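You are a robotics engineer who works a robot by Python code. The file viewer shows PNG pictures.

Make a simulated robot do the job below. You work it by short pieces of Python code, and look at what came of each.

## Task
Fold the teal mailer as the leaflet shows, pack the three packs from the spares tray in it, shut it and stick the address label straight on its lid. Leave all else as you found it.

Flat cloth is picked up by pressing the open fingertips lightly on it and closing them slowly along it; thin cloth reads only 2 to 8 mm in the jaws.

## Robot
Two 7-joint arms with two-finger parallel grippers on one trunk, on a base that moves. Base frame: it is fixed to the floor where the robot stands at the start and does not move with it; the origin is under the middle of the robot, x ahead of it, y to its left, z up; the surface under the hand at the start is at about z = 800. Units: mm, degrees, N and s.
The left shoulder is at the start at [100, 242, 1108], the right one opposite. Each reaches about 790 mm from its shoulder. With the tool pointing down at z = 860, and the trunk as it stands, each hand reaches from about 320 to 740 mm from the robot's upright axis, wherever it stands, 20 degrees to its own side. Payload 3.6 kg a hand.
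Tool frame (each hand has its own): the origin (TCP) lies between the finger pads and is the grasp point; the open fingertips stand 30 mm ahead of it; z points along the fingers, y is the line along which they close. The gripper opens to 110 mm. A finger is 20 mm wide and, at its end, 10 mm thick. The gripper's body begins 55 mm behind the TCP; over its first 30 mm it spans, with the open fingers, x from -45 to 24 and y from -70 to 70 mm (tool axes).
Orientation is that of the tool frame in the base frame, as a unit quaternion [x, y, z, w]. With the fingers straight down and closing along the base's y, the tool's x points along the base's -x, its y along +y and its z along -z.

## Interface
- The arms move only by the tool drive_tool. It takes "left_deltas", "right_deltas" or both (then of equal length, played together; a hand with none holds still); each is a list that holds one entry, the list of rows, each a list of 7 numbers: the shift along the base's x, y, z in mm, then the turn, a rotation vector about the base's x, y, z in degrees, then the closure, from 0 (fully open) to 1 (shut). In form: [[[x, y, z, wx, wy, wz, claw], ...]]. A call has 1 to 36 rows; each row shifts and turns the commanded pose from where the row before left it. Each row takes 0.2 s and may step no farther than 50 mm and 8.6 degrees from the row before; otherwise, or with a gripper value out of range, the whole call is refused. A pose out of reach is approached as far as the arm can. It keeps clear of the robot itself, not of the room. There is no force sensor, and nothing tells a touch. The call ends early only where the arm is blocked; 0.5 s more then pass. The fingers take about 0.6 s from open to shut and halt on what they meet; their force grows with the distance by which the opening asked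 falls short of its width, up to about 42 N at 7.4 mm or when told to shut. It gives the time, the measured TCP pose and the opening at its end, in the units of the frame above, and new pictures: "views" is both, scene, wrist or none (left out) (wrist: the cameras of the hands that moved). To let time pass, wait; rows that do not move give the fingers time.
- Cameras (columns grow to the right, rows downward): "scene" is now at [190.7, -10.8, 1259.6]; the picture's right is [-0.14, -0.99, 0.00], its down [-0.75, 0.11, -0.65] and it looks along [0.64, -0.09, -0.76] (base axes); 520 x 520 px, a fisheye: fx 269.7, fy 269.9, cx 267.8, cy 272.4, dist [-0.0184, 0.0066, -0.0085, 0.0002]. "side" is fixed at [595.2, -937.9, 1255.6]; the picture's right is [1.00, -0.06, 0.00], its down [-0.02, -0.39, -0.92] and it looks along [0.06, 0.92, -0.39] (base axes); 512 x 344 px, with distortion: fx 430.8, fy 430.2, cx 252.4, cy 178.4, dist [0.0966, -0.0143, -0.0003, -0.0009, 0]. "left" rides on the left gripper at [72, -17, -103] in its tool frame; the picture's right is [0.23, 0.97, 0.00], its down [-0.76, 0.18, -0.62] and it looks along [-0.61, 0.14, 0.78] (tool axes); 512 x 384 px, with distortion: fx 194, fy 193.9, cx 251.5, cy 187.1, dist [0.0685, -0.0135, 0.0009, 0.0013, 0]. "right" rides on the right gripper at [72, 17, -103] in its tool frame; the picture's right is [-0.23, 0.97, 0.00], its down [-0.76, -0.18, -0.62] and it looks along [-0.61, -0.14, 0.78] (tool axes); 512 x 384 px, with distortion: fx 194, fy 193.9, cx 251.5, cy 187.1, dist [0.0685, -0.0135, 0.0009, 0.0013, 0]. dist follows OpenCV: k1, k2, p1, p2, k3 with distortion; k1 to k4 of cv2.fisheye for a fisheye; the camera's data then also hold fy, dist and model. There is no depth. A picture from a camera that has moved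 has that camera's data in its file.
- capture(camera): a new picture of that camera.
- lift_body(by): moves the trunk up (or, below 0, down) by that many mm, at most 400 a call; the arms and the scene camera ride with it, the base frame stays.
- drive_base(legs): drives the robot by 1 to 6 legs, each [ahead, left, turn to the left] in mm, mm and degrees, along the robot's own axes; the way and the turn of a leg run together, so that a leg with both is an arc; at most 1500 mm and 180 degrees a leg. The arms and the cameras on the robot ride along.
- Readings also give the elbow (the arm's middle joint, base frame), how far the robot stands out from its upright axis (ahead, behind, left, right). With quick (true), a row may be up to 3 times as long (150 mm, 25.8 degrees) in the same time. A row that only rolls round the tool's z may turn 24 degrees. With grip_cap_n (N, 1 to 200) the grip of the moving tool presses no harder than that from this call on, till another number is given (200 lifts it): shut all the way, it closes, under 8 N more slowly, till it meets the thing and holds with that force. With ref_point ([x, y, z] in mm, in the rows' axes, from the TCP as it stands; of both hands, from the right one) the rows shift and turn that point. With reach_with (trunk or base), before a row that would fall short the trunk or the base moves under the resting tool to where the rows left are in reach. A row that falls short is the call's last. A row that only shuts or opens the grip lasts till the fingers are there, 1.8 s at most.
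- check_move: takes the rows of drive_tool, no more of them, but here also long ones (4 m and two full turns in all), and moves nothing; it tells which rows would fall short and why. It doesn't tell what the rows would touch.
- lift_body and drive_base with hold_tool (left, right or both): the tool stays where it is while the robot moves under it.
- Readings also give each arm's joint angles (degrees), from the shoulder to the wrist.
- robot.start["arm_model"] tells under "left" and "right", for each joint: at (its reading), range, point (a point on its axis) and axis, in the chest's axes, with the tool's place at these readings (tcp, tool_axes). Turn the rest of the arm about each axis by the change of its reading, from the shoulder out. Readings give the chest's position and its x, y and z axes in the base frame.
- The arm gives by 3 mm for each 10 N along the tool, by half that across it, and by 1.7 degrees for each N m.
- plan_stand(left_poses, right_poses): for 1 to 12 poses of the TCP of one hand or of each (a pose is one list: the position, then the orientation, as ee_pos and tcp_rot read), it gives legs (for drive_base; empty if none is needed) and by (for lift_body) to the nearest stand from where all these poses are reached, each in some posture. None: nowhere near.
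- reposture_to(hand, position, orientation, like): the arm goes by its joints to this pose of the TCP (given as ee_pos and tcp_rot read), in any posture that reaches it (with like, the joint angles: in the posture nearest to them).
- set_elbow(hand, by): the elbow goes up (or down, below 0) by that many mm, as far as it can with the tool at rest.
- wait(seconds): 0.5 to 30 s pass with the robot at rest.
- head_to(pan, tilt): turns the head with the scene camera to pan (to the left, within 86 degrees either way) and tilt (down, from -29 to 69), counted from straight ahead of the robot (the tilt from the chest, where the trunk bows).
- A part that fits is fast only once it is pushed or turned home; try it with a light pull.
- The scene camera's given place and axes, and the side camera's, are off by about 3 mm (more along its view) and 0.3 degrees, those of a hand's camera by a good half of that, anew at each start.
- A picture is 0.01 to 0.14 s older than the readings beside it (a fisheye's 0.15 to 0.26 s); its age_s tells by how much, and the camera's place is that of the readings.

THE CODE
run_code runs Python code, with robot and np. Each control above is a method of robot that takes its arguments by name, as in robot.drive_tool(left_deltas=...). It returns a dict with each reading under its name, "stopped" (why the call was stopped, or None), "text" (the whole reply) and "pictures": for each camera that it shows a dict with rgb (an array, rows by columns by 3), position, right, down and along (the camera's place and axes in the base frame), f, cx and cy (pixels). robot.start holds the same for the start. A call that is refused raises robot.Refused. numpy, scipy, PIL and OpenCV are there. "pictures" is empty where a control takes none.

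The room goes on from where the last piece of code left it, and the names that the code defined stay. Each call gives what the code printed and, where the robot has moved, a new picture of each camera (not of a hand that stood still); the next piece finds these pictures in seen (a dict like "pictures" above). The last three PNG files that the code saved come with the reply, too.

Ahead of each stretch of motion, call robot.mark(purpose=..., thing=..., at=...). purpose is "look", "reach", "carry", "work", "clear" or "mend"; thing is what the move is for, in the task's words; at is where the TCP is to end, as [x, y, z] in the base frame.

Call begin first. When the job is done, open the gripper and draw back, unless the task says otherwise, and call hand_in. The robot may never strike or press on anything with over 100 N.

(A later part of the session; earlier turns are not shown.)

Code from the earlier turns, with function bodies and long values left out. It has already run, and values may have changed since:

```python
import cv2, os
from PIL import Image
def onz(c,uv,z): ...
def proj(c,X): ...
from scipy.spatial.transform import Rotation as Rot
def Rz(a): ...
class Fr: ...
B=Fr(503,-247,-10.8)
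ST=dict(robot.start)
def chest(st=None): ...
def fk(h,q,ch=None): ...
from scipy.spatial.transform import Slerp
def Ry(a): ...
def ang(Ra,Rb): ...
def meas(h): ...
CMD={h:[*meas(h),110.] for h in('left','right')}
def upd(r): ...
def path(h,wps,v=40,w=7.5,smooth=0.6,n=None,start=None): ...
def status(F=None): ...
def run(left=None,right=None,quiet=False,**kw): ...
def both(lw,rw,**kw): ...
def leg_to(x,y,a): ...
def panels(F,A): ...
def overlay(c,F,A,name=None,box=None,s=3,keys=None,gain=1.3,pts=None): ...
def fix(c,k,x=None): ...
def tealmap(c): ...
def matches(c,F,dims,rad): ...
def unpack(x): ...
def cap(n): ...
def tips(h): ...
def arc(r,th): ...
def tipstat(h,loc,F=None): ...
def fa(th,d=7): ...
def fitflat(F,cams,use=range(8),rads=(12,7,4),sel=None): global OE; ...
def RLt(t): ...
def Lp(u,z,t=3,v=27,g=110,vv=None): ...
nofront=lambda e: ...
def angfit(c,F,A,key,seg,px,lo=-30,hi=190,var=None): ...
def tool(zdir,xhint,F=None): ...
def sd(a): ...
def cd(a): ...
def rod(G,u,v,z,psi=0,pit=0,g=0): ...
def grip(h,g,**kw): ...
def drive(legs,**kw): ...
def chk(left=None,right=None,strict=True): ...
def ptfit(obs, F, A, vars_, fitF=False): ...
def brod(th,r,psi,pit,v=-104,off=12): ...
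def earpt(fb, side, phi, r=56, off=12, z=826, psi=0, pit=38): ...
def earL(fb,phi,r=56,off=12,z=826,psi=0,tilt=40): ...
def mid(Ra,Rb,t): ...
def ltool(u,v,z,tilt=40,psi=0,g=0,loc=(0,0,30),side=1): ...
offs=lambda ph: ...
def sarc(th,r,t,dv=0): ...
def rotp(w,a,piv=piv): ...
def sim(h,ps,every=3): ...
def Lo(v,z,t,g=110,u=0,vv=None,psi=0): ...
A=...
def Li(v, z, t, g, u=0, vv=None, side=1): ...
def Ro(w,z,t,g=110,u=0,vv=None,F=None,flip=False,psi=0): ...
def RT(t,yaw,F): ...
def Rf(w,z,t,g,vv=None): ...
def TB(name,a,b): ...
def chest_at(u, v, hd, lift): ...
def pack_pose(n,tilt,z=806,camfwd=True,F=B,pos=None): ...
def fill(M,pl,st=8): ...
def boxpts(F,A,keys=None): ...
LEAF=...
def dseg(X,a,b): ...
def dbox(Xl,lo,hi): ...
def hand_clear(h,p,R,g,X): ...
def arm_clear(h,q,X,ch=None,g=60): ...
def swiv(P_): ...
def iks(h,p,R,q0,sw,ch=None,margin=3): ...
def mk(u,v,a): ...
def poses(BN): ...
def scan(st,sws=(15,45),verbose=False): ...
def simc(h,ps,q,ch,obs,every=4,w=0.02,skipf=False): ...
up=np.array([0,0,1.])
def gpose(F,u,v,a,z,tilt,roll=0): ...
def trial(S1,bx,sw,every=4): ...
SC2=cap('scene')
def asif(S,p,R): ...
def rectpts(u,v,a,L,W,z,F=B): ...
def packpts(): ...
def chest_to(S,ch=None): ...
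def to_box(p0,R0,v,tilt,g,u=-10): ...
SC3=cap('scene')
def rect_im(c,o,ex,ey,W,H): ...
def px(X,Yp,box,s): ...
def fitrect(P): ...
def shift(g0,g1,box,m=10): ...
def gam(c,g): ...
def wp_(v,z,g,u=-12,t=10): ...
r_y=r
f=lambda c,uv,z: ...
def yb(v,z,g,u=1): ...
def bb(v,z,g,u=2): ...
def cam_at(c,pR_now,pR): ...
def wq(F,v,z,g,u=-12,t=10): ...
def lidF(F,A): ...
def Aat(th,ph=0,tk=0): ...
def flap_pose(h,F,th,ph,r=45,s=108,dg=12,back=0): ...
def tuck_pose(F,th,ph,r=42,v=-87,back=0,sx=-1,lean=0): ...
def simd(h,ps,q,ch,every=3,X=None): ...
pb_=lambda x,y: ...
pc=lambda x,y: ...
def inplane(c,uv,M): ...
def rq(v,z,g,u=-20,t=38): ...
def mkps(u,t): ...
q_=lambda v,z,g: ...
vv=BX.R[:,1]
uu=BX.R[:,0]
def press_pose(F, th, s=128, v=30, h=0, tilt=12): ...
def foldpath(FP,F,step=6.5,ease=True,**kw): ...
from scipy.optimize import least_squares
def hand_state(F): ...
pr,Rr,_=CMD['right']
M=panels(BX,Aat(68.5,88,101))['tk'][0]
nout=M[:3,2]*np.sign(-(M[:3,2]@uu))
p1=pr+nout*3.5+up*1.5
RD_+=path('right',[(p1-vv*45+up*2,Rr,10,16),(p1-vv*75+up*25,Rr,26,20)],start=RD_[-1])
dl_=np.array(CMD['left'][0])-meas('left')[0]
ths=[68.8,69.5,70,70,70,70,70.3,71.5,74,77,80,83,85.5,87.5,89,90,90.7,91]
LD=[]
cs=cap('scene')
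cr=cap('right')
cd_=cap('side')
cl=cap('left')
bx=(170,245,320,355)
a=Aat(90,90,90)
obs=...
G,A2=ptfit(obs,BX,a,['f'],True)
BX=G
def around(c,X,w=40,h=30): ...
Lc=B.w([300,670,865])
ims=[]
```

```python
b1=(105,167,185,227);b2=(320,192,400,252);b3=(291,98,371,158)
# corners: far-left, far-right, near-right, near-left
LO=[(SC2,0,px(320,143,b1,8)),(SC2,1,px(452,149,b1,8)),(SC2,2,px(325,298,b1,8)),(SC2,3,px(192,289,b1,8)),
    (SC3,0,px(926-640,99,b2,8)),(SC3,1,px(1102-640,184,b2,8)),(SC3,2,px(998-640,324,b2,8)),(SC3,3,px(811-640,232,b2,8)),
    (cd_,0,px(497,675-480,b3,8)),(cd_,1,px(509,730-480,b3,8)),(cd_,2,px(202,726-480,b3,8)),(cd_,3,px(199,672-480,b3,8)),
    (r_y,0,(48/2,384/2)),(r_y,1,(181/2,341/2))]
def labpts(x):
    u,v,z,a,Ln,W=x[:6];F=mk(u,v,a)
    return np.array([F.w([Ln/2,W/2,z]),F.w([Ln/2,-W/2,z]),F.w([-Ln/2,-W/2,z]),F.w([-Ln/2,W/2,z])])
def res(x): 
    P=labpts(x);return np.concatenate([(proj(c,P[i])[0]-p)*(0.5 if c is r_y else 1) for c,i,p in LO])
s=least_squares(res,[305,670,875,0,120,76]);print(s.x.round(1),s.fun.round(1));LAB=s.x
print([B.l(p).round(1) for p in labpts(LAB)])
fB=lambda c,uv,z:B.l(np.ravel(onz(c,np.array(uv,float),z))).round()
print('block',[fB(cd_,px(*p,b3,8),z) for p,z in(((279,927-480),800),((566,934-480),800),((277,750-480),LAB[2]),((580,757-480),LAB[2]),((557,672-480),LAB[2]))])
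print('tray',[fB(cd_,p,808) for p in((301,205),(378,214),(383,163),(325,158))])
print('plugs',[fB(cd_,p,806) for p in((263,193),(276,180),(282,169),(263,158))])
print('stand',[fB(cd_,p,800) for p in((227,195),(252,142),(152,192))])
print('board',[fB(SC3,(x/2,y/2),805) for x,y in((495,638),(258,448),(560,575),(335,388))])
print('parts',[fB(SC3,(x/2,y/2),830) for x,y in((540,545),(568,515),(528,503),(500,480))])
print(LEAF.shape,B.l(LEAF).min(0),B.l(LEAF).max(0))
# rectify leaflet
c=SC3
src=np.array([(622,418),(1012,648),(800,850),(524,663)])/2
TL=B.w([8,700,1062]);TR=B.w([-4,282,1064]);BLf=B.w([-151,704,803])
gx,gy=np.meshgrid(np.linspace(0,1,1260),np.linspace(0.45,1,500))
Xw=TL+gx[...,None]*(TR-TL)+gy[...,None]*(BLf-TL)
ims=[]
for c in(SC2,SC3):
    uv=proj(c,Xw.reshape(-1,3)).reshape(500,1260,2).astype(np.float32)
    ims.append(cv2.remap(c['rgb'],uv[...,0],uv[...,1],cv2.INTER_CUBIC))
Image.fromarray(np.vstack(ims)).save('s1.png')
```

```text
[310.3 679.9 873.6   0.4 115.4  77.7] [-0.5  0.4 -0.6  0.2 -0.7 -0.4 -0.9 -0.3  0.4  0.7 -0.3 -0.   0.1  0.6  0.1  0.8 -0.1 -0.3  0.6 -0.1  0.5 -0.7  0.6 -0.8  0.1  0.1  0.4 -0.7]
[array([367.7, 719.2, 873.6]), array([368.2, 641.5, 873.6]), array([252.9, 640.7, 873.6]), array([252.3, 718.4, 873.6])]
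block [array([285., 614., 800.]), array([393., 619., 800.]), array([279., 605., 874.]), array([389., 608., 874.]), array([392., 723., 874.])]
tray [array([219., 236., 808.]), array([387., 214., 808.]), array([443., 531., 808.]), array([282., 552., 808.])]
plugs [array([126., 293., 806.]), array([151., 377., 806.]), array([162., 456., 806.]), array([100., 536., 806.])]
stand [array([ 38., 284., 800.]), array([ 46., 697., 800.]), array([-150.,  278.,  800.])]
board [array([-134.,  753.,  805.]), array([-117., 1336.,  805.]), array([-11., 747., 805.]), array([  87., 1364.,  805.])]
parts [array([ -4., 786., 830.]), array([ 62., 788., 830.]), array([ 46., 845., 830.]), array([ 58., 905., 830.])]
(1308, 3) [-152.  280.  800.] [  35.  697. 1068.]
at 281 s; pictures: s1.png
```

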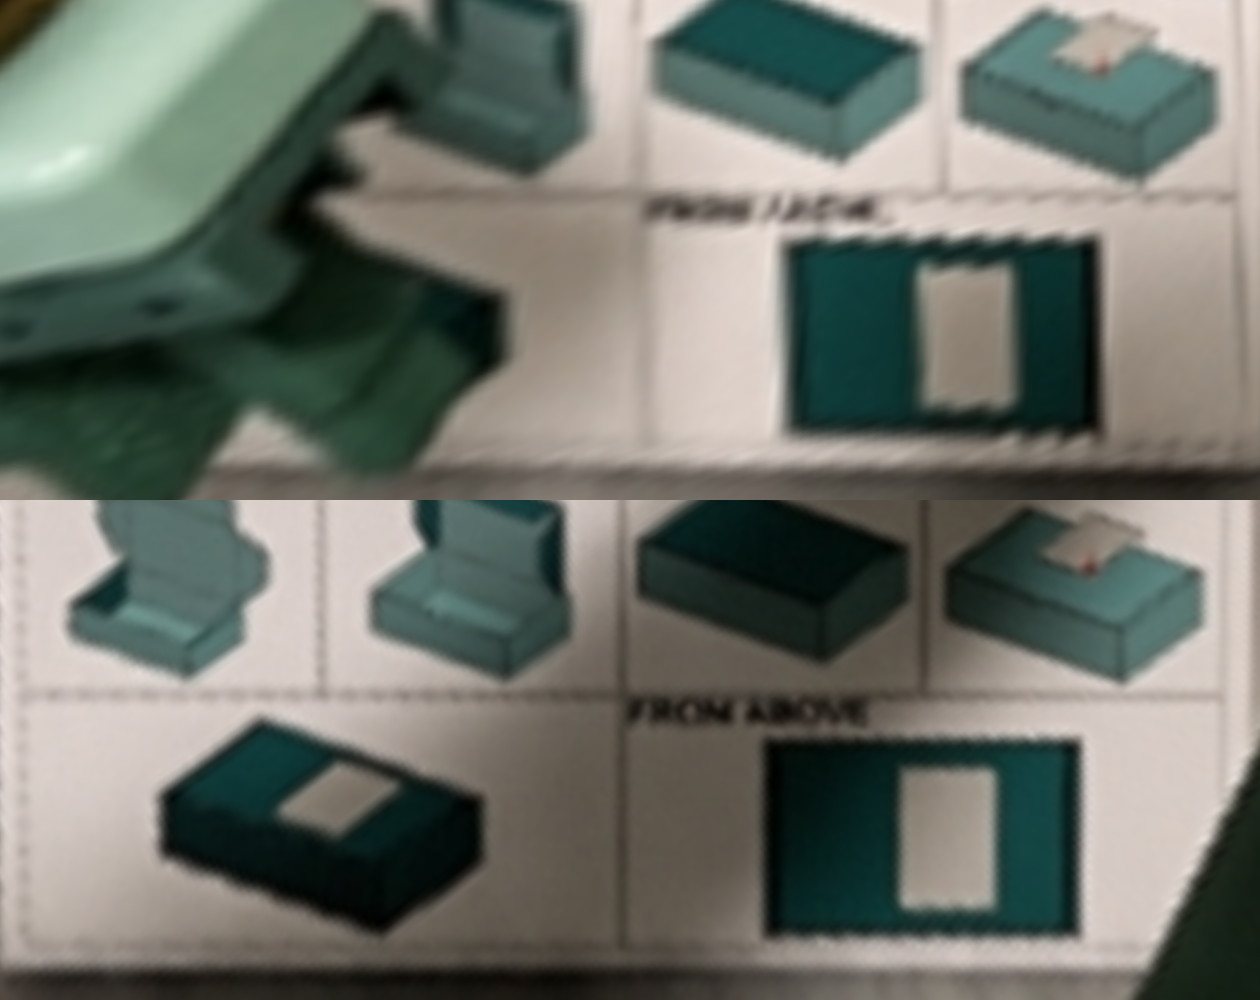

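```python
print('table corners',[fB(SC3,(x/2,y/2),800) for x,y in((470,315),(238,452))])
print('floor line',[fB(SC3,(x/2,y/2),0) for x,y in((335,640),(200,765),(80,905))])
print('floor line z80',[fB(SC3,(x/2,y/2),80) for x,y in((335,632),(200,750),(75,895))])
t,Rt,P_,_=fk('left',np.array(ST['left_joint angles']),chest())
print([B.l(p).round() for p in P_],B.l(t).round(),np.linalg.norm(P_[3]-P_[1]),np.linalg.norm(P_[5]-P_[3]),np.linalg.norm(t-P_[5]))
print({k:v for k,v in ST.items() if 'stand' in k or 'out' in k})
```

```text
table corners [array([ 483., 1364.,  800.]), array([-146., 1371.,  800.])]
floor line [array([-117., 1462.,    0.]), array([-696., 1468.,    0.]), array([-1387.,  1425.,     0.])]
floor line z80 [array([-114., 1427.,   80.]), array([-649., 1449.,   80.]), array([-1325.,  1408.,    80.])]
[array([-422.,    6., 1211.]), array([-422.,   74., 1211.]), array([-331.,   88., 1222.]), array([-111.,   97., 1235.]), array([ -80.,   17., 1190.]), array([ -76., -154., 1094.]), array([ -65., -153., 1040.])] [ -36. -153.  908.] 313.33253276822126 289.39392742312776 190.02078825156863
{'stands out': [495.0, 298.0, 326.0, 548.0], "left joints allow a turn about the tool's z of": [290.0, -60.0], "right joints allow a turn about the tool's z of": [340.0, -50.0]}
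at 281 s; pictures: none, as the robot has not moved
```

```python
FL=mk(LAB[0],LAB[1],LAB[3]);ZL=LAB[2]
R0L=np.array([[0,-1,0],[0,0,-1],[1,0,0]],float).T
def lab_pose(F,ut,vt,z,pitch,yaw=-30,back=0,flip=False):
    R=F.R@Ry(pitch)@Rz(yaw)@R0L@(Rz(180) if flip else np.eye(3))
    return F.w([ut,vt,z])-(30+back)*R[:,2],R
def grid(u0,u1,v0,v1,z0,z1,st=12):
    g=np.stack(np.meshgrid(np.arange(u0,u1+1,st),np.arange(v0,v1+1,st),np.unique(np.r_[np.arange(z0,z1,st),z1]),indexing='ij'),-1).reshape(-1,3)
    return np.array([B.w(x) for x in g])
OBS={'leaf':LEAF,'parts':grid(-110,90,765,1100,850,850),'leads':grid(110,330,730,1000,815,815),'block':grid(281,391,607,727,800,872)}
UT=-57.7+17
pgL,RgL=lab_pose(FL,UT,0,ZL-2,14)
print(B.l(pgL))
for S in [(-484,700,-20),(-484,640,0),(-484,760,-20),(-484,720,-12)]:
  chS=chest_to(S)
  for flip in (False,True):
    p,R=lab_pose(FL,UT,0,ZL-2,14,flip=flip)
    for q0 in ([60,20,-90,70,0,0,0],[60,20,-90,70,90,-40,0],[60,20,-90,70,-90,40,0]):
        q,e=iks('left',p,R,q0,45,chS);P_=fk('left',q,chS)[2]
        print(S,flip,q.round().astype(int),'e%.0f d%d'%(e,np.linalg.norm(P_[5]-P_[1])),'elb',B.l(P_[3]).round(),{n:int(min(arm_clear('left',q,X,chS,26).values())) for n,X in OBS.items()})
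print(swiv(fk('left',np.array(ST['left_joint angles']),chest())[2]))
```

```text
[244.2 694.5 877.9]
(-484, 700, -20) False [  89   25 -144   68  131   55   63] e0 d530 elb [ -36.  916. 1148.] {'leaf': 71, 'parts': 19, 'leads': 16, 'block': 10}
(-484, 700, -20) False [  89   25 -144   68  131   55   63] e0 d530 elb [ -36.  916. 1148.] {'leaf': 71, 'parts': 19, 'leads': 16, 'block': 10}
(-484, 700, -20) False [  33   16  -19   68 -161   12  -85] e1 d531 elb [-168.  926.  952.] {'leaf': 71, 'parts': 19, 'leads': 16, 'block': 10}
(-484, 700, -20) True [  89   25 -144   68  -20  -55   92] e0 d530 elb [ -36.  916. 1148.] {'leaf': 109, 'parts': 19, 'leads': 16, 'block': 10}
(-484, 700, -20) True [  89   25 -144   68  -20  -55   92] e0 d530 elb [ -36.  916. 1148.] {'leaf': 109, 'parts': 19, 'leads': 16, 'block': 10}
(-484, 700, -20) True [  89   25 -144   68  -20  -55   92] e0 d530 elb [ -36.  916. 1148.] {'leaf': 109, 'parts': 19, 'leads': 16, 'block': 10}
(-484, 640, 0) False [  80    0 -144   33  112   35   96] e0 d591 elb [-130.  865. 1096.] {'leaf': 71, 'parts': 19, 'leads': 16, 'block': 10}
(-484, 640, 0) False [  80    0 -144   33  112   35   96] e0 d591 elb [-130.  865. 1096.] {'leaf': 71, 'parts': 19, 'leads': 16, 'block': 10}
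(-484, 640, 0) False [  80    0 -144   33  -50  -35  -67] e0 d591 elb [-130.  865. 1096.] {'leaf': 71, 'parts': 19, 'leads': 16, 'block': 10}
(-484, 640, 0) True [  80    0 -144   33  112   35  -84] e0 d591 elb [-130.  865. 1096.] {'leaf': 89, 'parts': 19, 'leads': 16, 'block': 10}
(-484, 640, 0) True [  80    0 -144   33  112   35  -84] e0 d591 elb [-130.  865. 1096.] {'leaf': 89, 'parts': 19, 'leads': 16, 'block': 10}
(-484, 640, 0) True [  80    0 -144   33  -50  -35  114] e0 d591 elb [-130.  865. 1096.] {'leaf': 89, 'parts': 19, 'leads': 16, 'block': 10}
(-484, 760, -20) False [  88   16 -144   61  139   53   61] e0 d547 elb [ -40.  928. 1139.] {'leaf': 71, 'parts': 19, 'leads': 16, 'block': 10}
(-484, 760, -20) False [  88   16 -144   61  139   53   61] e0 d547 elb [ -40.  928. 1139.] {'leaf': 71, 'parts': 19, 'leads': 16, 'block': 10}
(-484, 760, -20) False [  36    4  -11   61 -161   13 -100] e1 d547 elb [-172.  919.  953.] {'leaf': 71, 'parts': 18, 'leads': 16, 'block': 10}
(-484, 760, -20) True [  88   16 -144   61  -13  -53   89] e0 d547 elb [ -40.  928. 1139.] {'leaf': 109, 'parts': 19, 'leads': 16, 'block': 10}
(-484, 760, -20) True [  88   16 -144   61  -13  -53   89] e0 d547 elb [ -40.  928. 1139.] {'leaf': 109, 'parts': 19, 'leads': 16, 'block': 10}
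(-484, 760, -20) True [  88   16 -144   61  -13  -53   89] e0 d547 elb [ -40.  928. 1139.] {'leaf': 109, 'parts': 19, 'leads': 16, 'block': 10}
(-484, 720, -12) False [  86    9 -144   52  134   46   69] e0 d564 elb [ -72.  913. 1127.] {'leaf': 71, 'parts': 19, 'leads': 16, 'block': 10}
(-484, 720, -12) False [  86    9 -144   52  134   46   69] e0 d564 elb [ -72.  913. 1127.] {'leaf': 71, 'parts': 19, 'leads': 16, 'block': 10}
(-484, 720, -12) False [  86    9 -144   52  -22  -46  -87] e0 d564 elb [ -72.  913. 1127.] {'leaf': 71, 'parts': 19, 'leads': 16, 'block': 10}
(-484, 720, -12) True [  86    9 -144   52  -22  -46   93] e0 d564 elb [ -72.  913. 1127.] {'leaf': 109, 'parts': 19, 'leads': 16, 'block': 10}
(-484, 720, -12) True [  86    9 -144   52  -22  -46   93] e0 d564 elb [ -72.  913. 1127.] {'leaf': 109, 'parts': 19, 'leads': 16, 'block': 10}
(-484, 720, -12) True [  86    9 -144   52  -22  -46   93] e0 d564 elb [ -72.  913. 1127.] {'leaf': 109, 'parts': 19, 'leads': 16, 'block': 10}
24.3158878171607
at 281 s; pictures: none, as the robot has not moved
```

```python
SL=(-484,695,-22);SB=(-515,-185,4)
Fnow=Fr(*ST['robot x, y, heading']);FSL=mk(*SL);FSB=mk(*SB)
def moved(p,R,F0,F1): return F1.w(F0.l(p)),F1.R@F0.R.T@R
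pc,Rc=moved(B.w([110,775,1150]),RgL,FSL,Fnow)
print('carry now',B.l(pc).round())
pl,Rl,_=CMD['left'];pr,Rr,_=CMD['right']
Sl=Slerp([0,1],Rot.from_matrix([Rl,Rc]))
LW=[(pl+up*45,Rl,40,28),(pl*0.45+pc*0.55+up*25+uu*15,Sl(0.5).as_matrix(),34),(pc,Rc,28)]
ch=chest();ql=np.array(ST['left_joint angles']);qr=np.array(ST['right_joint angles'])
psL=path('left',LW,v=35,w=7.5);print(len(psL),ang(Rl,Rc))
XB=boxpts(BX,Aat(90,90,90))
qlc=simc('left',psL,ql,ch,{'leaf':LEAF,'box':XB},every=2)
for cam,aa,tl in(('fwd',0,12),('back',180,-12)):
    prc,Rrc=gpose(B,-60,-330,aa,1020,tl)
    Sr=Slerp([0,1],Rot.from_matrix([Rr,Rrc]))
    psR=path('right',[(pr+up*50-vv*10,Sr(0.1).as_matrix(),28),(prc,Rrc,34)],v=35,w=7.5);print(cam,len(psR),ang(Rr,Rrc))
    q=simc('right',psR,qr,ch,{'box':XB},every=4)
    p1,R1=moved(prc,Rrc,Fnow,FSB)
    pp,Rp=gpose(BX,40,-20,aa,877,tl)
    ps=path('right',[(pp+up*60,Rp,34),(pp,Rp,34),(pp-uu*85,Rp,34)],start=[p1,R1,34])
    simc('right',ps,q,chest_to(SB),{},every=4)
```

```text
carry now [  36.  130. 1150.]
18 106.69597204768998
0 [ -38. -152.  918.] [ 106    9 -119  101  100  -73  117] e0 d426 sw24 elb [-111.   99. 1242.]  leaf:up 219 box:fing 9
2 [ -33. -139.  961.] [ 111   14 -117  107  101  -73  119] e0 d405 sw25 elb [-119.  126. 1270.]  leaf:up 225 box:fing 50
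4 [-18. -98. 992.] [ 113   27 -116  116   91  -68  127] e0 d369 sw22 elb [-140.  193. 1277.]  leaf:fore 210 box:fing 77
6 [  -3.  -56. 1022.] [ 113   40 -114  122   80  -64  135] e0 d340 sw17 elb [-173.  254. 1271.]  leaf:fore 192 box:fing 107
8 [  11.  -15. 1053.] [ 113   52 -112  127   71  -60  141] e0 d322 sw12 elb [-213.  302. 1259.]  leaf:fore 189 box:fing 144
10 [  21.   23. 1079.] [ 111   61 -108  130   61  -56  149] e0 d308 sw8 elb [-252.  335. 1242.]  leaf:body 170 box:fing 180
12 [  26.   57. 1102.] [ 107   69 -105  132   49  -54  161] e0 d295 sw5 elb [-287.  356. 1227.]  leaf:body 148 box:fing 215
14 [  30.   92. 1124.] [ 80  75 -75 134  41 -56 169] e0 d289 sw-3 elb [-317.  368. 1185.]  leaf:body 130 box:fing 252
16 [  35.  123. 1146.] [ 38  69 -28 134  38 -61 169] e0 d287 sw-18 elb [-337.  360. 1116.]  leaf:body 117 box:body 284
17 [  36.  130. 1150.] [ 34  67 -22 134  38 -62 169] e0 d287 sw-21 elb [-339.  356. 1103.]  leaf:body 114 box:body 289
worst {'leaf': (115, 'body', 17), 'box': (10, 'fing', 0)}
fwd 16 108.83475835926272
0 [ -53. -368.  935.] [  40   56  -59   86  -41   75 -121] e0 d478 sw-3 elb [-303. -655. 1055.]  box:fing 50
4 [ -55. -366.  988.] [ 51  73 -66 115 -49  35 -66] e0 d370 sw2 elb [-332. -700. 1135.]  box:fing 92
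8 [ -60. -352. 1013.] [  70   72  -74  132 -117   49   18] e0 d300 sw-2 elb [-308. -698. 1161.]  box:fing 109
12 [ -64. -338. 1037.] [  88   56  -80  132 -135   93   39] e0 d297 sw-5 elb [-223. -652. 1185.]  box:fing 132
15 [ -66. -330. 1051.] [  98   45  -85  126 -135  112   44] e0 d326 sw-2 elb [-179. -609. 1216.]  box:fing 144
worst {'box': (51, 'fing', 0)}
0 [ -77. -310. 1046.] [  97   43  -86  123 -136  111   44] e0 d337 sw-2 elb [-175. -596. 1213.] 
4 [  20. -229.  987.] [  91   23  -89   92 -139  102   37] e0 d459 sw-3 elb [-133. -498. 1181.] 
8 [  11. -202.  909.] [  83   18  -91   87 -144   95   42] e0 d475 sw-4 elb [-136. -471. 1133.] 
10 [ -33. -203.  908.] [  82   21  -92   98 -147   98   49] e0 d438 sw-4 elb [-139. -486. 1131.] 
worst {}
back 20 132.94189885275262
0 [ -53. -367.  932.] [  41   54  -60   83  -44   81 -126] e0 d488 sw-4 elb [-294. -648. 1051.]  box:fing 48
4 [ -54. -369.  983.] [  57   58  -63   91  -64   87 -126] e0 d463 sw-7 elb [-268. -659. 1098.]  box:fing 93
8 [ -58. -358. 1002.] [  70   56  -69   99  -84   93 -128] e0 d436 sw-9 elb [-241. -654. 1131.]  box:fing 104
12 [ -61. -347. 1021.] [  83   53  -76  109 -103   98 -130] e0 d398 sw-8 elb [-215. -642. 1166.]  box:fing 117
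16 [ -64. -336. 1041.] [  95   49  -84  120 -122  105 -132] e0 d353 sw-3 elb [-192. -624. 1205.]  box:fing 137
19 [ -66. -330. 1051.] [ 102   45  -90  126 -132  108 -134] e0 d326 sw0 elb [-180. -610. 1230.]  box:fing 144
worst {'box': (48, 'fing', 0)}
0 [ -77. -310. 1046.] [ 101   43  -90  123 -132  107 -134] e0 d337 sw0 elb [-175. -597. 1227.] 
4 [  20. -229.  987.] [  94   23  -92   92 -135   99 -140] e0 d459 sw0 elb [-132. -498. 1193.] 
8 [  11. -202.  909.] [  85   18  -95   87 -140   92 -135] e0 d475 sw-1 elb [-133. -470. 1145.] 
10 [ -33. -203.  908.] [  85   21  -96   98 -144   95 -128] e0 d438 sw-1 elb [-136. -484. 1144.] 
worst {}
at 281 s; pictures: none, as the robot has not moved
```

```python
pgL,RgL=lab_pose(FL,UT,0,ZL-2,14,flip=True)
pc,Rc=moved(B.w([105,770,1150]),RgL,FSL,Fnow)
Sl=Slerp([0,1],Rot.from_matrix([Rl,Rc]))
LW=[(pl+up*45,Rl,40,28),(pl*0.45+pc*0.55+up*25+uu*15,Sl(0.5).as_matrix(),34),(pc,Rc,28)]
psL=path('left',LW,v=35,w=8);print(len(psL),ang(Rl,Rc))
qlc=simc('left',psL,ql,ch,{'leaf':LEAF,'box':XB},every=3)
chS=chest_to(SL)
pa_,_=lab_pose(FL,UT,0,ZL-2,14,back=50,flip=True)
p1,R1=moved(pc,Rc,Fnow,FSL)
psD=path('left',[(pa_+up*50-B.R[:,0]*15,RgL,28),(pa_,RgL,28,18),(pgL,RgL,28,15),(pgL+up*50-B.R[:,0]*15,RgL,1,15),(p1,R1,1)],start=[p1,R1,28],v=35)
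q2=simc('left',psD,qlc,chS,OBS,every=2)
p2,R2=moved(p1,R1,FSL,FSB)
ppl,Rpl=lab_pose(BX,2+UT,-20,877.5+17,10,flip=True)
psP=path('left',[(ppl+up*50,Rpl,1),(ppl,Rpl,1,15),(ppl-uu*40,Rpl,12,15)],start=[p2,R2,1])
q3=simc('left',psP,q2,chest_to(SB),{'box':XB,'leaf':LEAF},every=2)
print(hand_clear('left',ppl,Rpl,1,XB))
```

```text
17 107.89036301505351
0 [ -38. -152.  918.] [ 106    9 -119  101  100  -73  117] e0 d426 sw24 elb [-112.   99. 1242.]  leaf:up 219 box:fing 9
3 [ -25. -117.  979.] [ 115   13 -120  109  101  -79  112] e0 d396 sw29 elb [-123.  121. 1292.]  leaf:up 246 box:fing 66
6 [  -2.  -51. 1028.] [ 123   21 -124  120   90  -86  103] e0 d352 sw33 elb [-146.  165. 1328.]  leaf:fore 262 box:fing 111
9 [  18.   12. 1074.] [ 129   33 -129  129   73  -88   89] e0 d309 sw32 elb [-181.  226. 1341.]  leaf:cam 221 box:fing 170
12 [  25.   65. 1110.] [ 135   48 -138  137   47  -82   69] e0 d277 sw29 elb [-234.  294. 1329.]  leaf:cam 146 box:fing 228
15 [  32.  116. 1145.] [ 141   69 -144  136   20  -60   39] e0 d279 sw18 elb [-314.  359. 1282.]  leaf:cam 85 box:body 274
16 [  33.  123. 1150.] [ 141   72 -144  135   17  -55   33] e0 d282 sw16 elb [-326.  365. 1272.]  leaf:cam 79 box:body 280
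worst {'leaf': (79, 'cam', 16), 'box': (10, 'fing', 0)}
0 [ 110.  767. 1138.] [ 138   71 -143  134   13  -56   37] e0 d289 sw17 elb [-129. 1123. 1271.]  leaf:body 76 parts:body 241 leads:body 280 block:fing 278
2 [ 132.  753. 1080.] [ 123   64 -140  126    1  -58   49] e0 d324 sw22 elb [ -96. 1092. 1258.]  leaf:body 65 parts:body 183 leads:body 219 block:fing 217
4 [ 156.  738. 1017.] [ 109   56 -137  115   -8  -60   60] e0 d371 sw26 elb [ -67. 1055. 1230.]  leaf:wr 71 parts:body 123 leads:body 156 block:fing 152
6 [180. 724. 956.] [  98   49 -134  102  -15  -61   69] e0 d422 sw27 elb [ -47. 1017. 1195.]  leaf:wr 83 parts:body 69 leads:body 94 block:fing 93
8 [194. 719. 914.] [  91   44 -133   92  -20  -60   75] e0 d458 sw28 elb [ -42.  994. 1167.]  leaf:wr 97 parts:body 32 leads:body 52 block:fing 63
10 [209. 715. 888.] [  87   40 -133   84  -23  -59   79] e0 d485 sw29 elb [ -39.  975. 1148.]  leaf:body 100 parts:body 15 leads:body 26 block:fing 45
12 [233. 701. 881.] [  86   36 -132   75  -24  -54   82] e0 d510 sw30 elb [ -36.  951. 1139.]  leaf:body 105 parts:wr 19 leads:body 20 block:fing 21
14 [240. 695. 893.] [  87   35 -132   75  -23  -53   81] e0 d510 sw30 elb [ -34.  948. 1146.]  leaf:body 109 parts:wr 32 leads:body 31 block:fing 14
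16 [231. 695. 922.] [  92   38 -133   83  -19  -54   76] e0 d488 sw30 elb [ -33.  963. 1169.]  leaf:wr 99 parts:body 58 leads:body 60 block:fing 38
18 [205. 709. 971.] [ 101   45 -135   97  -13  -57   69] e0 d439 sw29 elb [ -40.  999. 1206.]  leaf:wr 78 parts:body 89 leads:body 109 block:fing 94
20 [ 173.  729. 1028.] [ 112   53 -138  112   -7  -58   61] e0 d383 sw28 elb [ -60. 1042. 1242.]  leaf:wr 68 parts:body 137 leads:body 166 block:fing 159
22 [ 141.  748. 1085.] [ 125   61 -142  124    1  -57   51] e0 d332 sw24 elb [ -91. 1083. 1268.]  leaf:body 64 parts:body 189 leads:body 224 block:fing 225
24 [ 111.  766. 1139.] [ 138   70 -144  134   13  -55   37] e0 d290 sw18 elb [-128. 1121. 1274.]  leaf:body 76 parts:body 242 leads:body 281 block:fing 288
25 [ 105.  770. 1150.] [ 141   72 -144  135   17  -55   33] e0 d282 sw16 elb [-136. 1129. 1272.]  leaf:body 84 parts:body 253 leads:body 293 block:fing 301
worst {'leaf': (65, 'body', 22), 'parts': (16, 'body', 10), 'leads': (20, 'body', 12), 'block': (14, 'fing', 13)}
0 [ -20.  128. 1142.] [ 138   70 -143  136   15  -57   37] e0 d279 sw17 elb [-382.  354. 1274.]  box:body 277 leaf:cam 120
2 [ -25.   67. 1106.] [ 124   59 -138  138    9  -70   49] e0 d272 sw22 elb [-322.  330. 1272.]  box:body 219 leaf:cam 131
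4 [ -30.    2. 1066.] [ 111   47 -132  136    7  -82   57] e0 d280 sw22 elb [-260.  290. 1248.]  box:body 159 leaf:cam 167
6 [ -36.  -64. 1027.] [ 101   35 -129  131    6  -90   60] e0 d304 sw19 elb [-214.  241. 1210.]  box:body 109 leaf:fore 192
8 [ -41. -129.  988.] [  93   24 -127  122    5  -93   61] e0 d340 sw15 elb [-185.  186. 1170.]  box:body 66 leaf:up 176
10 [ -46. -186.  950.] [  87   14 -127  113    2  -92   62] e0 d381 sw13 elb [-174.  134. 1137.]  box:body 36 leaf:up 181
12 [ -47. -194.  920.] [  83   12 -129  107   -1  -91   64] e0 d403 sw12 elb [-177.  121. 1118.]  box:cam 19 leaf:up 183
14 [ -56. -194.  900.] [  80   11 -130  105   -3  -92   65] e0 d411 sw11 elb [-181.  117. 1102.]  box:fing 6 leaf:up 183
16 [ -81. -194.  899.] [  78   11 -129  109   -3  -97   64] e0 d397 sw8 elb [-187.  120. 1090.]  box:fing 1 leaf:up 180
17 [ -87. -195.  899.] [  77   12 -129  109   -3  -98   64] e0 d394 sw7 elb [-188.  120. 1087.]  box:fing 2 leaf:up 180
worst {'box': (2, 'fing', 16), 'leaf': (121, 'cam', 0)}
{'fing': np.float64(6.322979206673125), 'body': np.float64(22.246293178772024), 'cam': np.float64(14.78166914201654), 'wr': np.float64(58.7748690936467)}
at 281 s; pictures: none, as the robot has not moved
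```

```python
PCL=B.w([145,735,1148])
pc,Rc=moved(PCL,RgL,FSL,Fnow);print(B.l(pc))
Sl=Slerp([0,1],Rot.from_matrix([Rl,Rc]))
LW=[(pl+up*45,Rl,40,28),(pl*0.45+pc*0.55+up*25,Sl(0.5).as_matrix(),34),(pc,Rc,28)]
prc,Rrc=gpose(B,-65,-335,0,1025,12)
Sr=Slerp([0,1],Rot.from_matrix([Rr,Rrc]))
RW=[(pr+up*50-vv*5,Sr(0.1).as_matrix(),28),(prc,Rrc,34)]
psL,psR=both(LW,RW,v=35,w=8)
qlc=simc('left',psL,ql,ch,{'leaf':LEAF,'box':XB},every=8)
chk(psL,psR)
robot.mark(purpose='clear',thing='lid of the mailer',at=list(map(float,pc)))
r=run(psL,psR)
cs=cap('scene');cr=cap('right');cd_=cap('side');cl=cap('left')
a=Aat(90,90,90)
overlay(gam(cs,0.8),BX,None,'s1.png',box=bx,s=7,gain=1.1)
overlay(gam(cd_,0.7),BX,a,'s2.png',box=(30,200,250,344),s=4.5,keys=['lid','f','l1'])
overlay(gam(cr,0.7),BX,None,'s3.png',s=2)
```

```text
[  83.5  106.1 1148. ]
0 [ -38. -152.  918.] [ 106    9 -119  101  100  -73  117] e0 d426 sw24 elb [-112.   99. 1242.]  leaf:up 219 box:fing 9
8 [  26.  -17. 1059.] [ 126   27 -126  123   80  -87   93] e0 d339 sw33 elb [-162.  195. 1337.]  leaf:cam 253 box:fing 146
16 [  83.  106. 1148.] [ 138   59 -144  125   14  -54   45] e0 d328 sw26 elb [-273.  331. 1309.]  leaf:cam 72 box:body 268
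worst {'leaf': (72, 'cam', 16), 'box': (10, 'fing', 0)}
check: 17 every row is in reach
left tcp(F) [  85.1  106.1 1147.3] meas-cmd(F) [ 1.7  0.  -0.7] rot err [ 0.1  0.2 -0.2] gap 28.2 q [ 121   66 -123  125   19  -54   30] elb [-280.  347. 1260.]
right tcp(F) [ -71.4 -333.8 1054.9] meas-cmd(F) [-0.2  1.2 -1.5] rot err [ 0.1 -0.2  0.1] gap 33.8 q [ 103   46  -90  127 -131  108   47] elb [-187. -613. 1234.]
t 285.4 base [-4.1, -320.9, -10.7] chest [38.9, -329.4, 1216.1] stopped None
at 285 s; pictures: scene, right, left, side, s1.png, s2.png, s3.png
```

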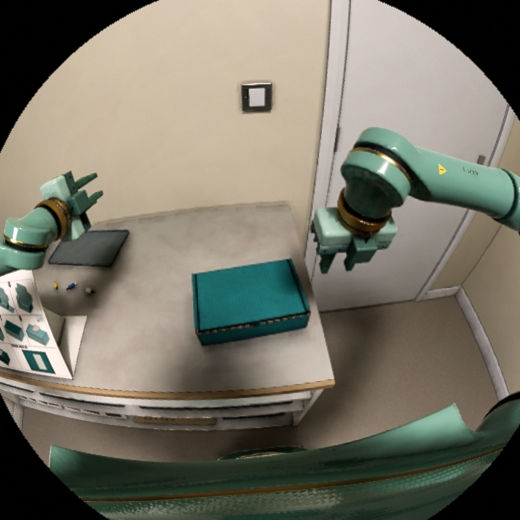

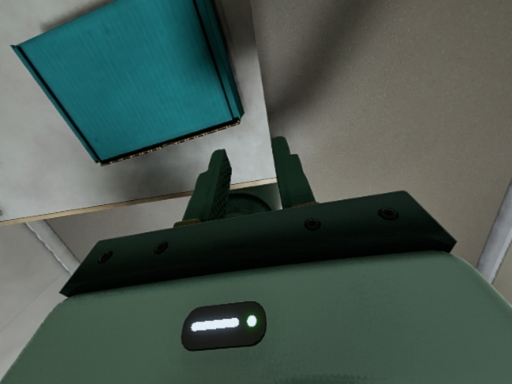

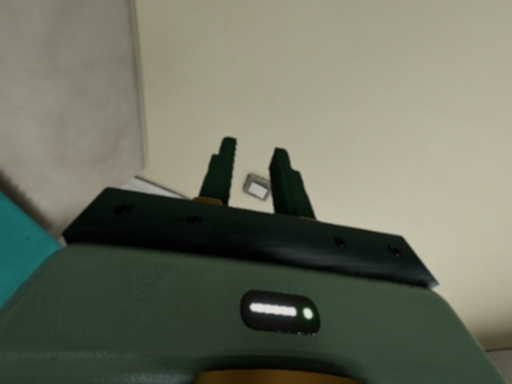

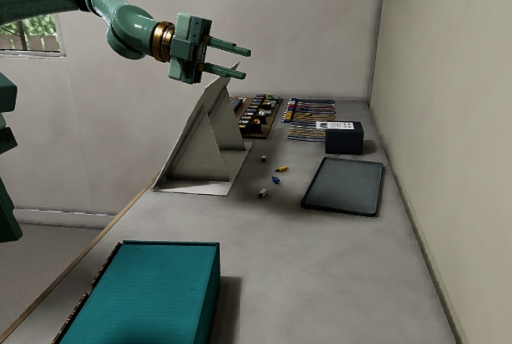

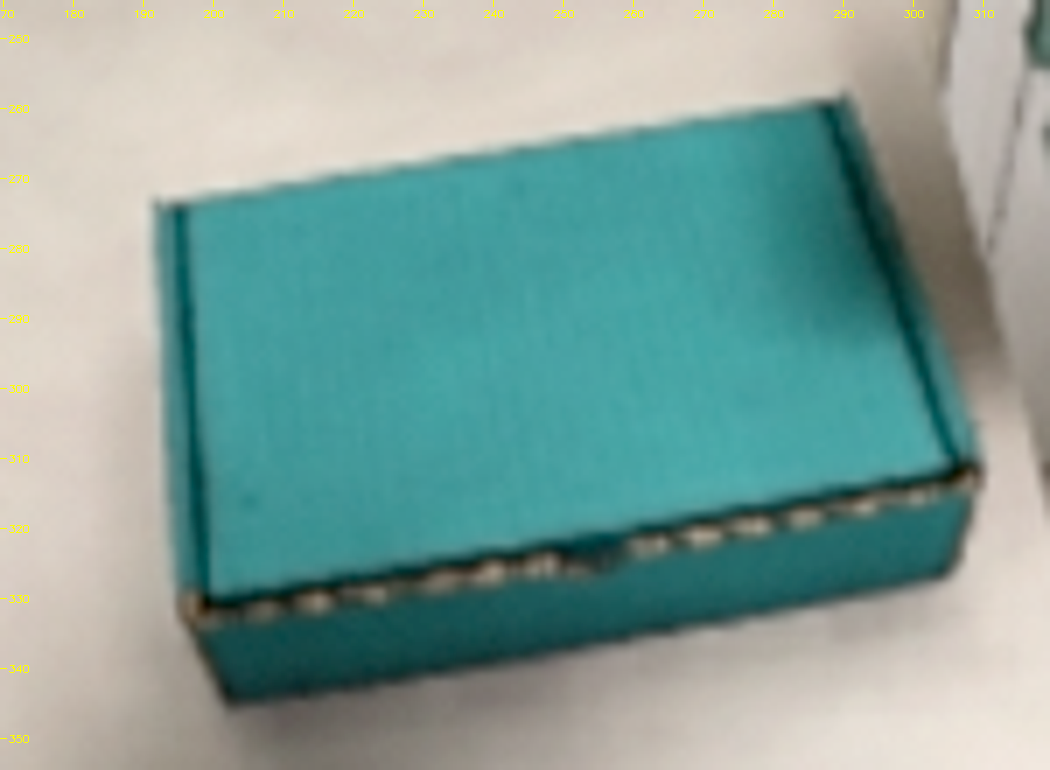

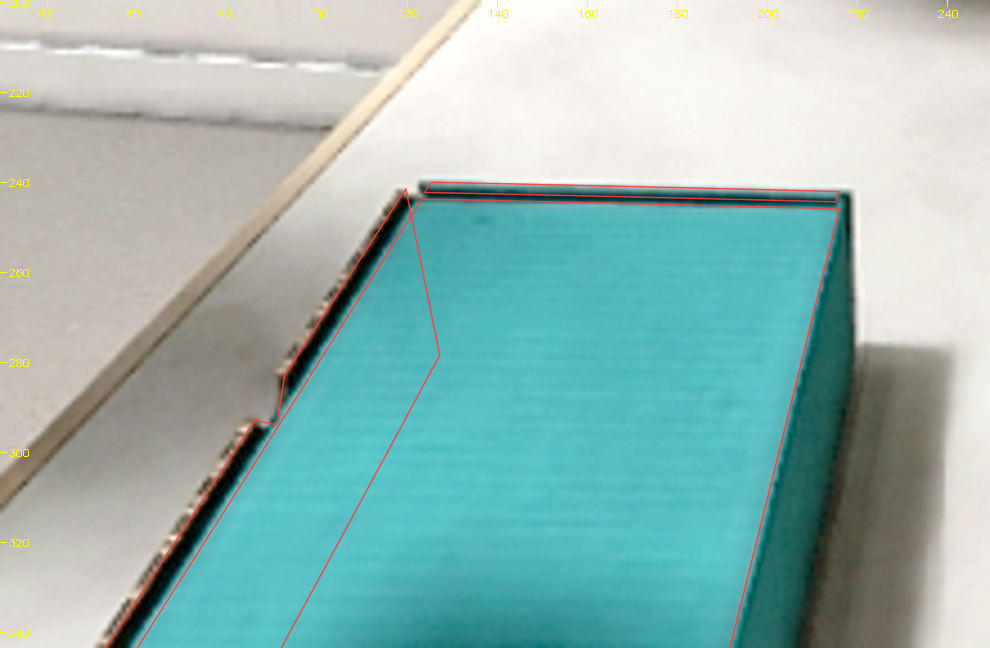

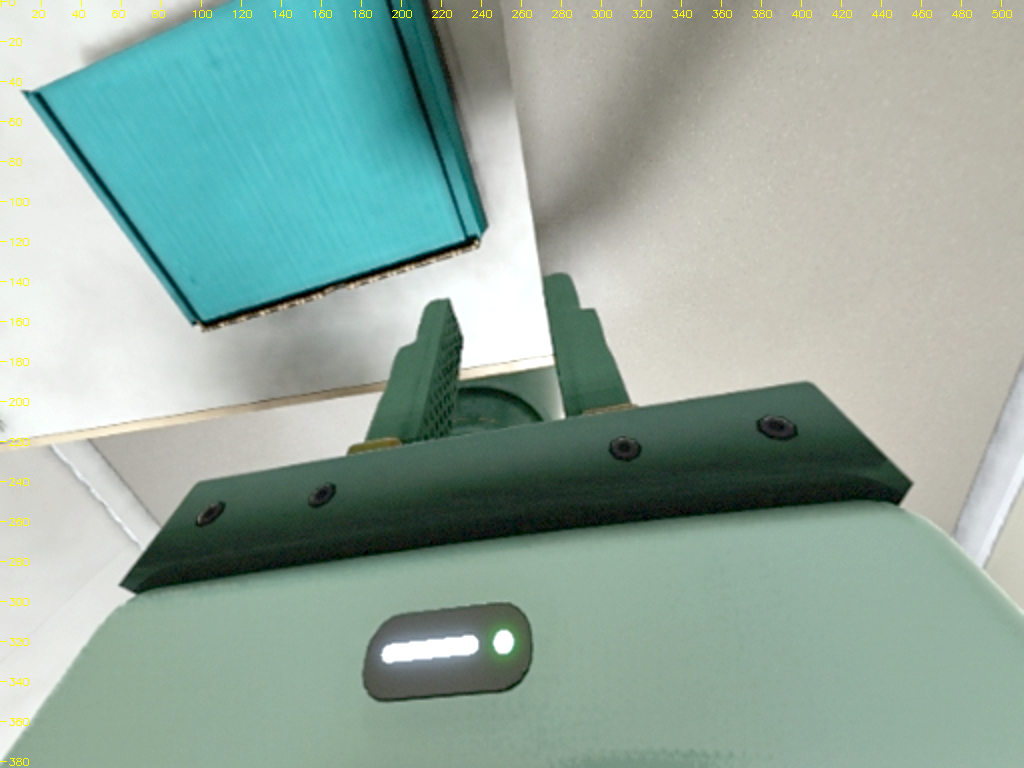

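```python
def arc_frames(leg,N=20):
    x,y,a0=ST['robot x, y, heading'];out=[]
    for s in np.linspace(0,1,N+1):
        ph=leg[2]*s;d=Rz(a0+ph/2)@np.array([leg[0]*s,leg[1]*s,0])*np.sinc(ph/360)
        out.append(Fr(x+d[0],y+d[1],a0+ph))
    return out
def drive_clear(leg,obs):
    Fn=Fr(*ST['robot x, y, heading']);o,C=chest();w={}
    for F1 in arc_frames(leg):
        ch1=(F1.w(Fn.l(o)),F1.R@Fn.R.T@C)
        for h in('left','right'):
            for n,X in obs.items():
                a=arm_clear(h,np.array(ST[h+'_joint angles']),X,ch1,30);k=min(a,key=a.get)
                if a[k]<w.get((h,n),(1e9,))[0]:w[(h,n)]=(round(a[k]),k)
    print(w,[B.l(np.r_[F.o[:2],0])[:2].round() for F in arc_frames(leg,4)])
leg=leg_to(*FSL.o[:2],FSL.a);print(leg)
drive_clear(leg,{'leaf':LEAF,'box':XB})
```

```text
[-164.60820606780936, 852.2313961320507, -22.099999999999998]
{('left', 'leaf'): (38, 'body'), ('left', 'box'): (270, 'body'), ('right', 'leaf'): (103, 'fing'), ('right', 'box'): (150, 'fing')} [array([-484., -168.]), array([-515.,   47.]), array([-526.,  264.]), array([-515.,  480.]), array([-484.,  695.])]
at 285 s; pictures: none, as the robot has not moved
```

```python
robot.mark(purpose='reach',thing='address label',at=list(map(float,pgL)))
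drive([leg]);status()
print(B.l(np.r_[ST['robot x, y, heading'][:2],0]),ST['robot x, y, heading'][2]-B.a)
cs=cap('scene');cd_=cap('side');cl=cap('left')
overlay(cs,BX,None,'s1.png',s=2,pts=labpts(LAB),gain=1.1)
overlay(cl,BX,None,'s2.png',s=2,pts=labpts(LAB),gain=1.1)
```

```text
left tcp(F) [ 143.3  721.8 1148.1] meas-cmd(F) [0. 0. 0.] rot err [0. 0. 0.] gap 28.2 q [ 121   66 -123  125   19  -54   30] elb [ -99. 1083. 1261.]
right tcp(F) [-167.   371.7 1054.6] meas-cmd(F) [0. 0. 0.] rot err [0. 0. 0.] gap 33.8 q [ 102   46  -90  127 -131  108   47] elb [-376.  153. 1236.]
t 291.3 base [151.7, 514.5, -32.6] chest [189.2, 488.6, 1215.5] stopped None
[-487.8  682.2    0. ] -21.8
at 291 s; pictures: scene, right, left, side, s1.png, s2.png
```

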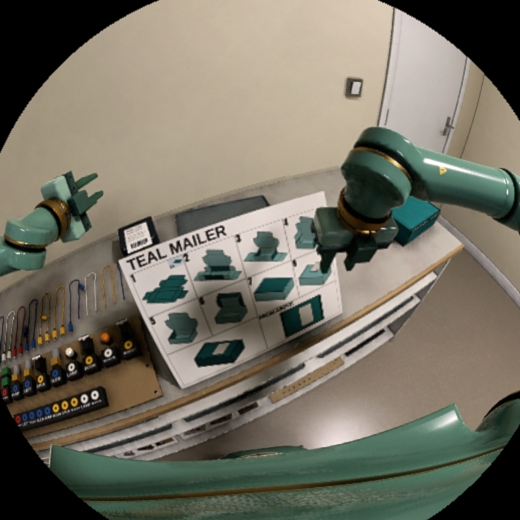

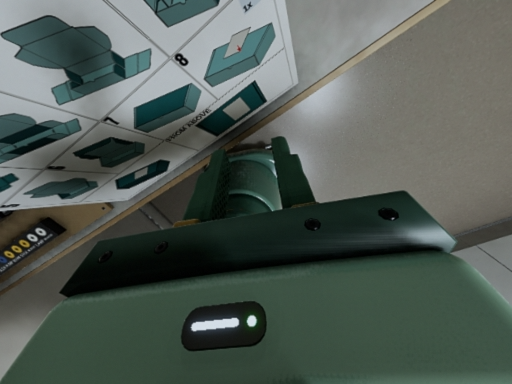

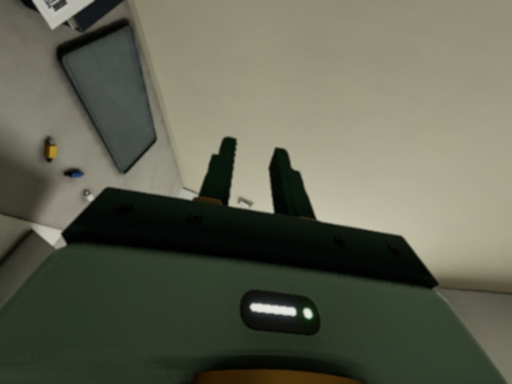

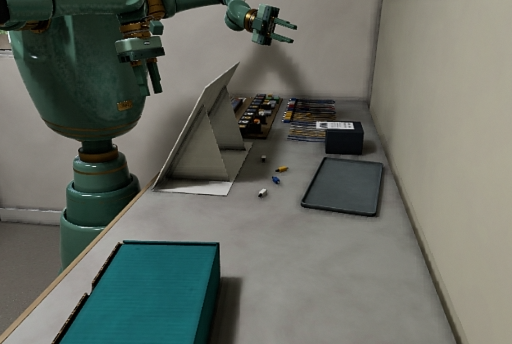

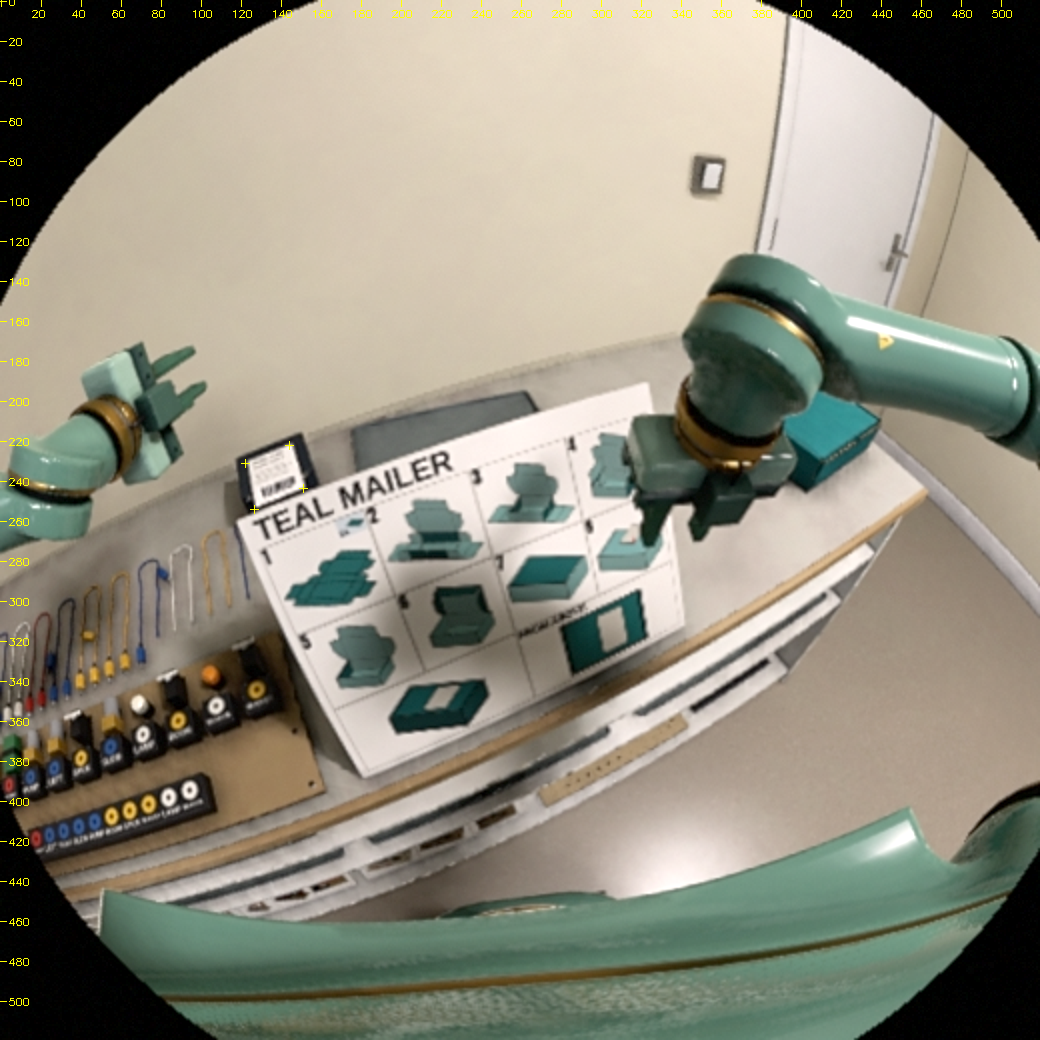

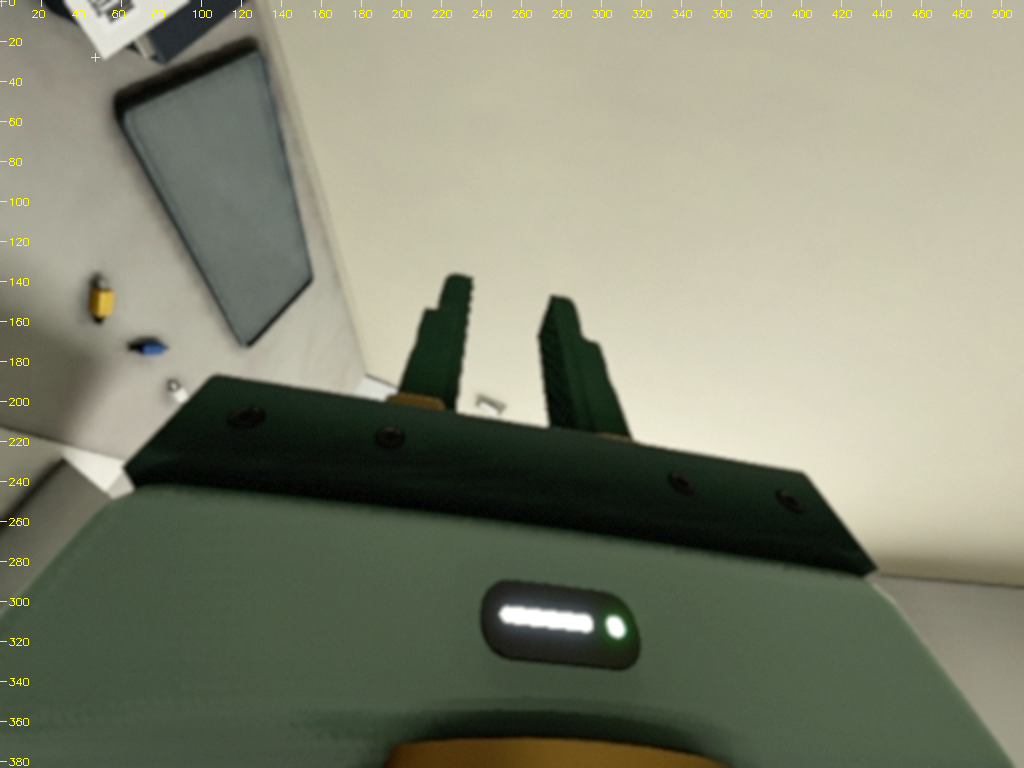

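```python
cr=cap('right')
overlay(gam(cr,0.8),BX,None,'s1.png',box=(120,0,310,150),s=5.5,gain=1.2)
i1=overlay(gam(cs,0.7),BX,None,None,box=(70,300,160,370),s=7,gain=1.1)
i2=overlay(gam(cd_,0.7),BX,None,None,box=(225,85,315,155),s=7,gain=1.1)
i3=overlay(gam(SC3,0.7),BX,None,None,box=(225,220,315,290),s=7,gain=1.1)
i4=overlay(gam(cs,0.9),BX,None,None,box=(95,200,185,270),s=7,gain=1.0,pts=labpts(LAB))
Image.fromarray(np.vstack([np.hstack([i1,i2]),np.hstack([i3,i4])])).save('s2.png')
```

```text
at 291 s; pictures: s1.png, s2.png
```

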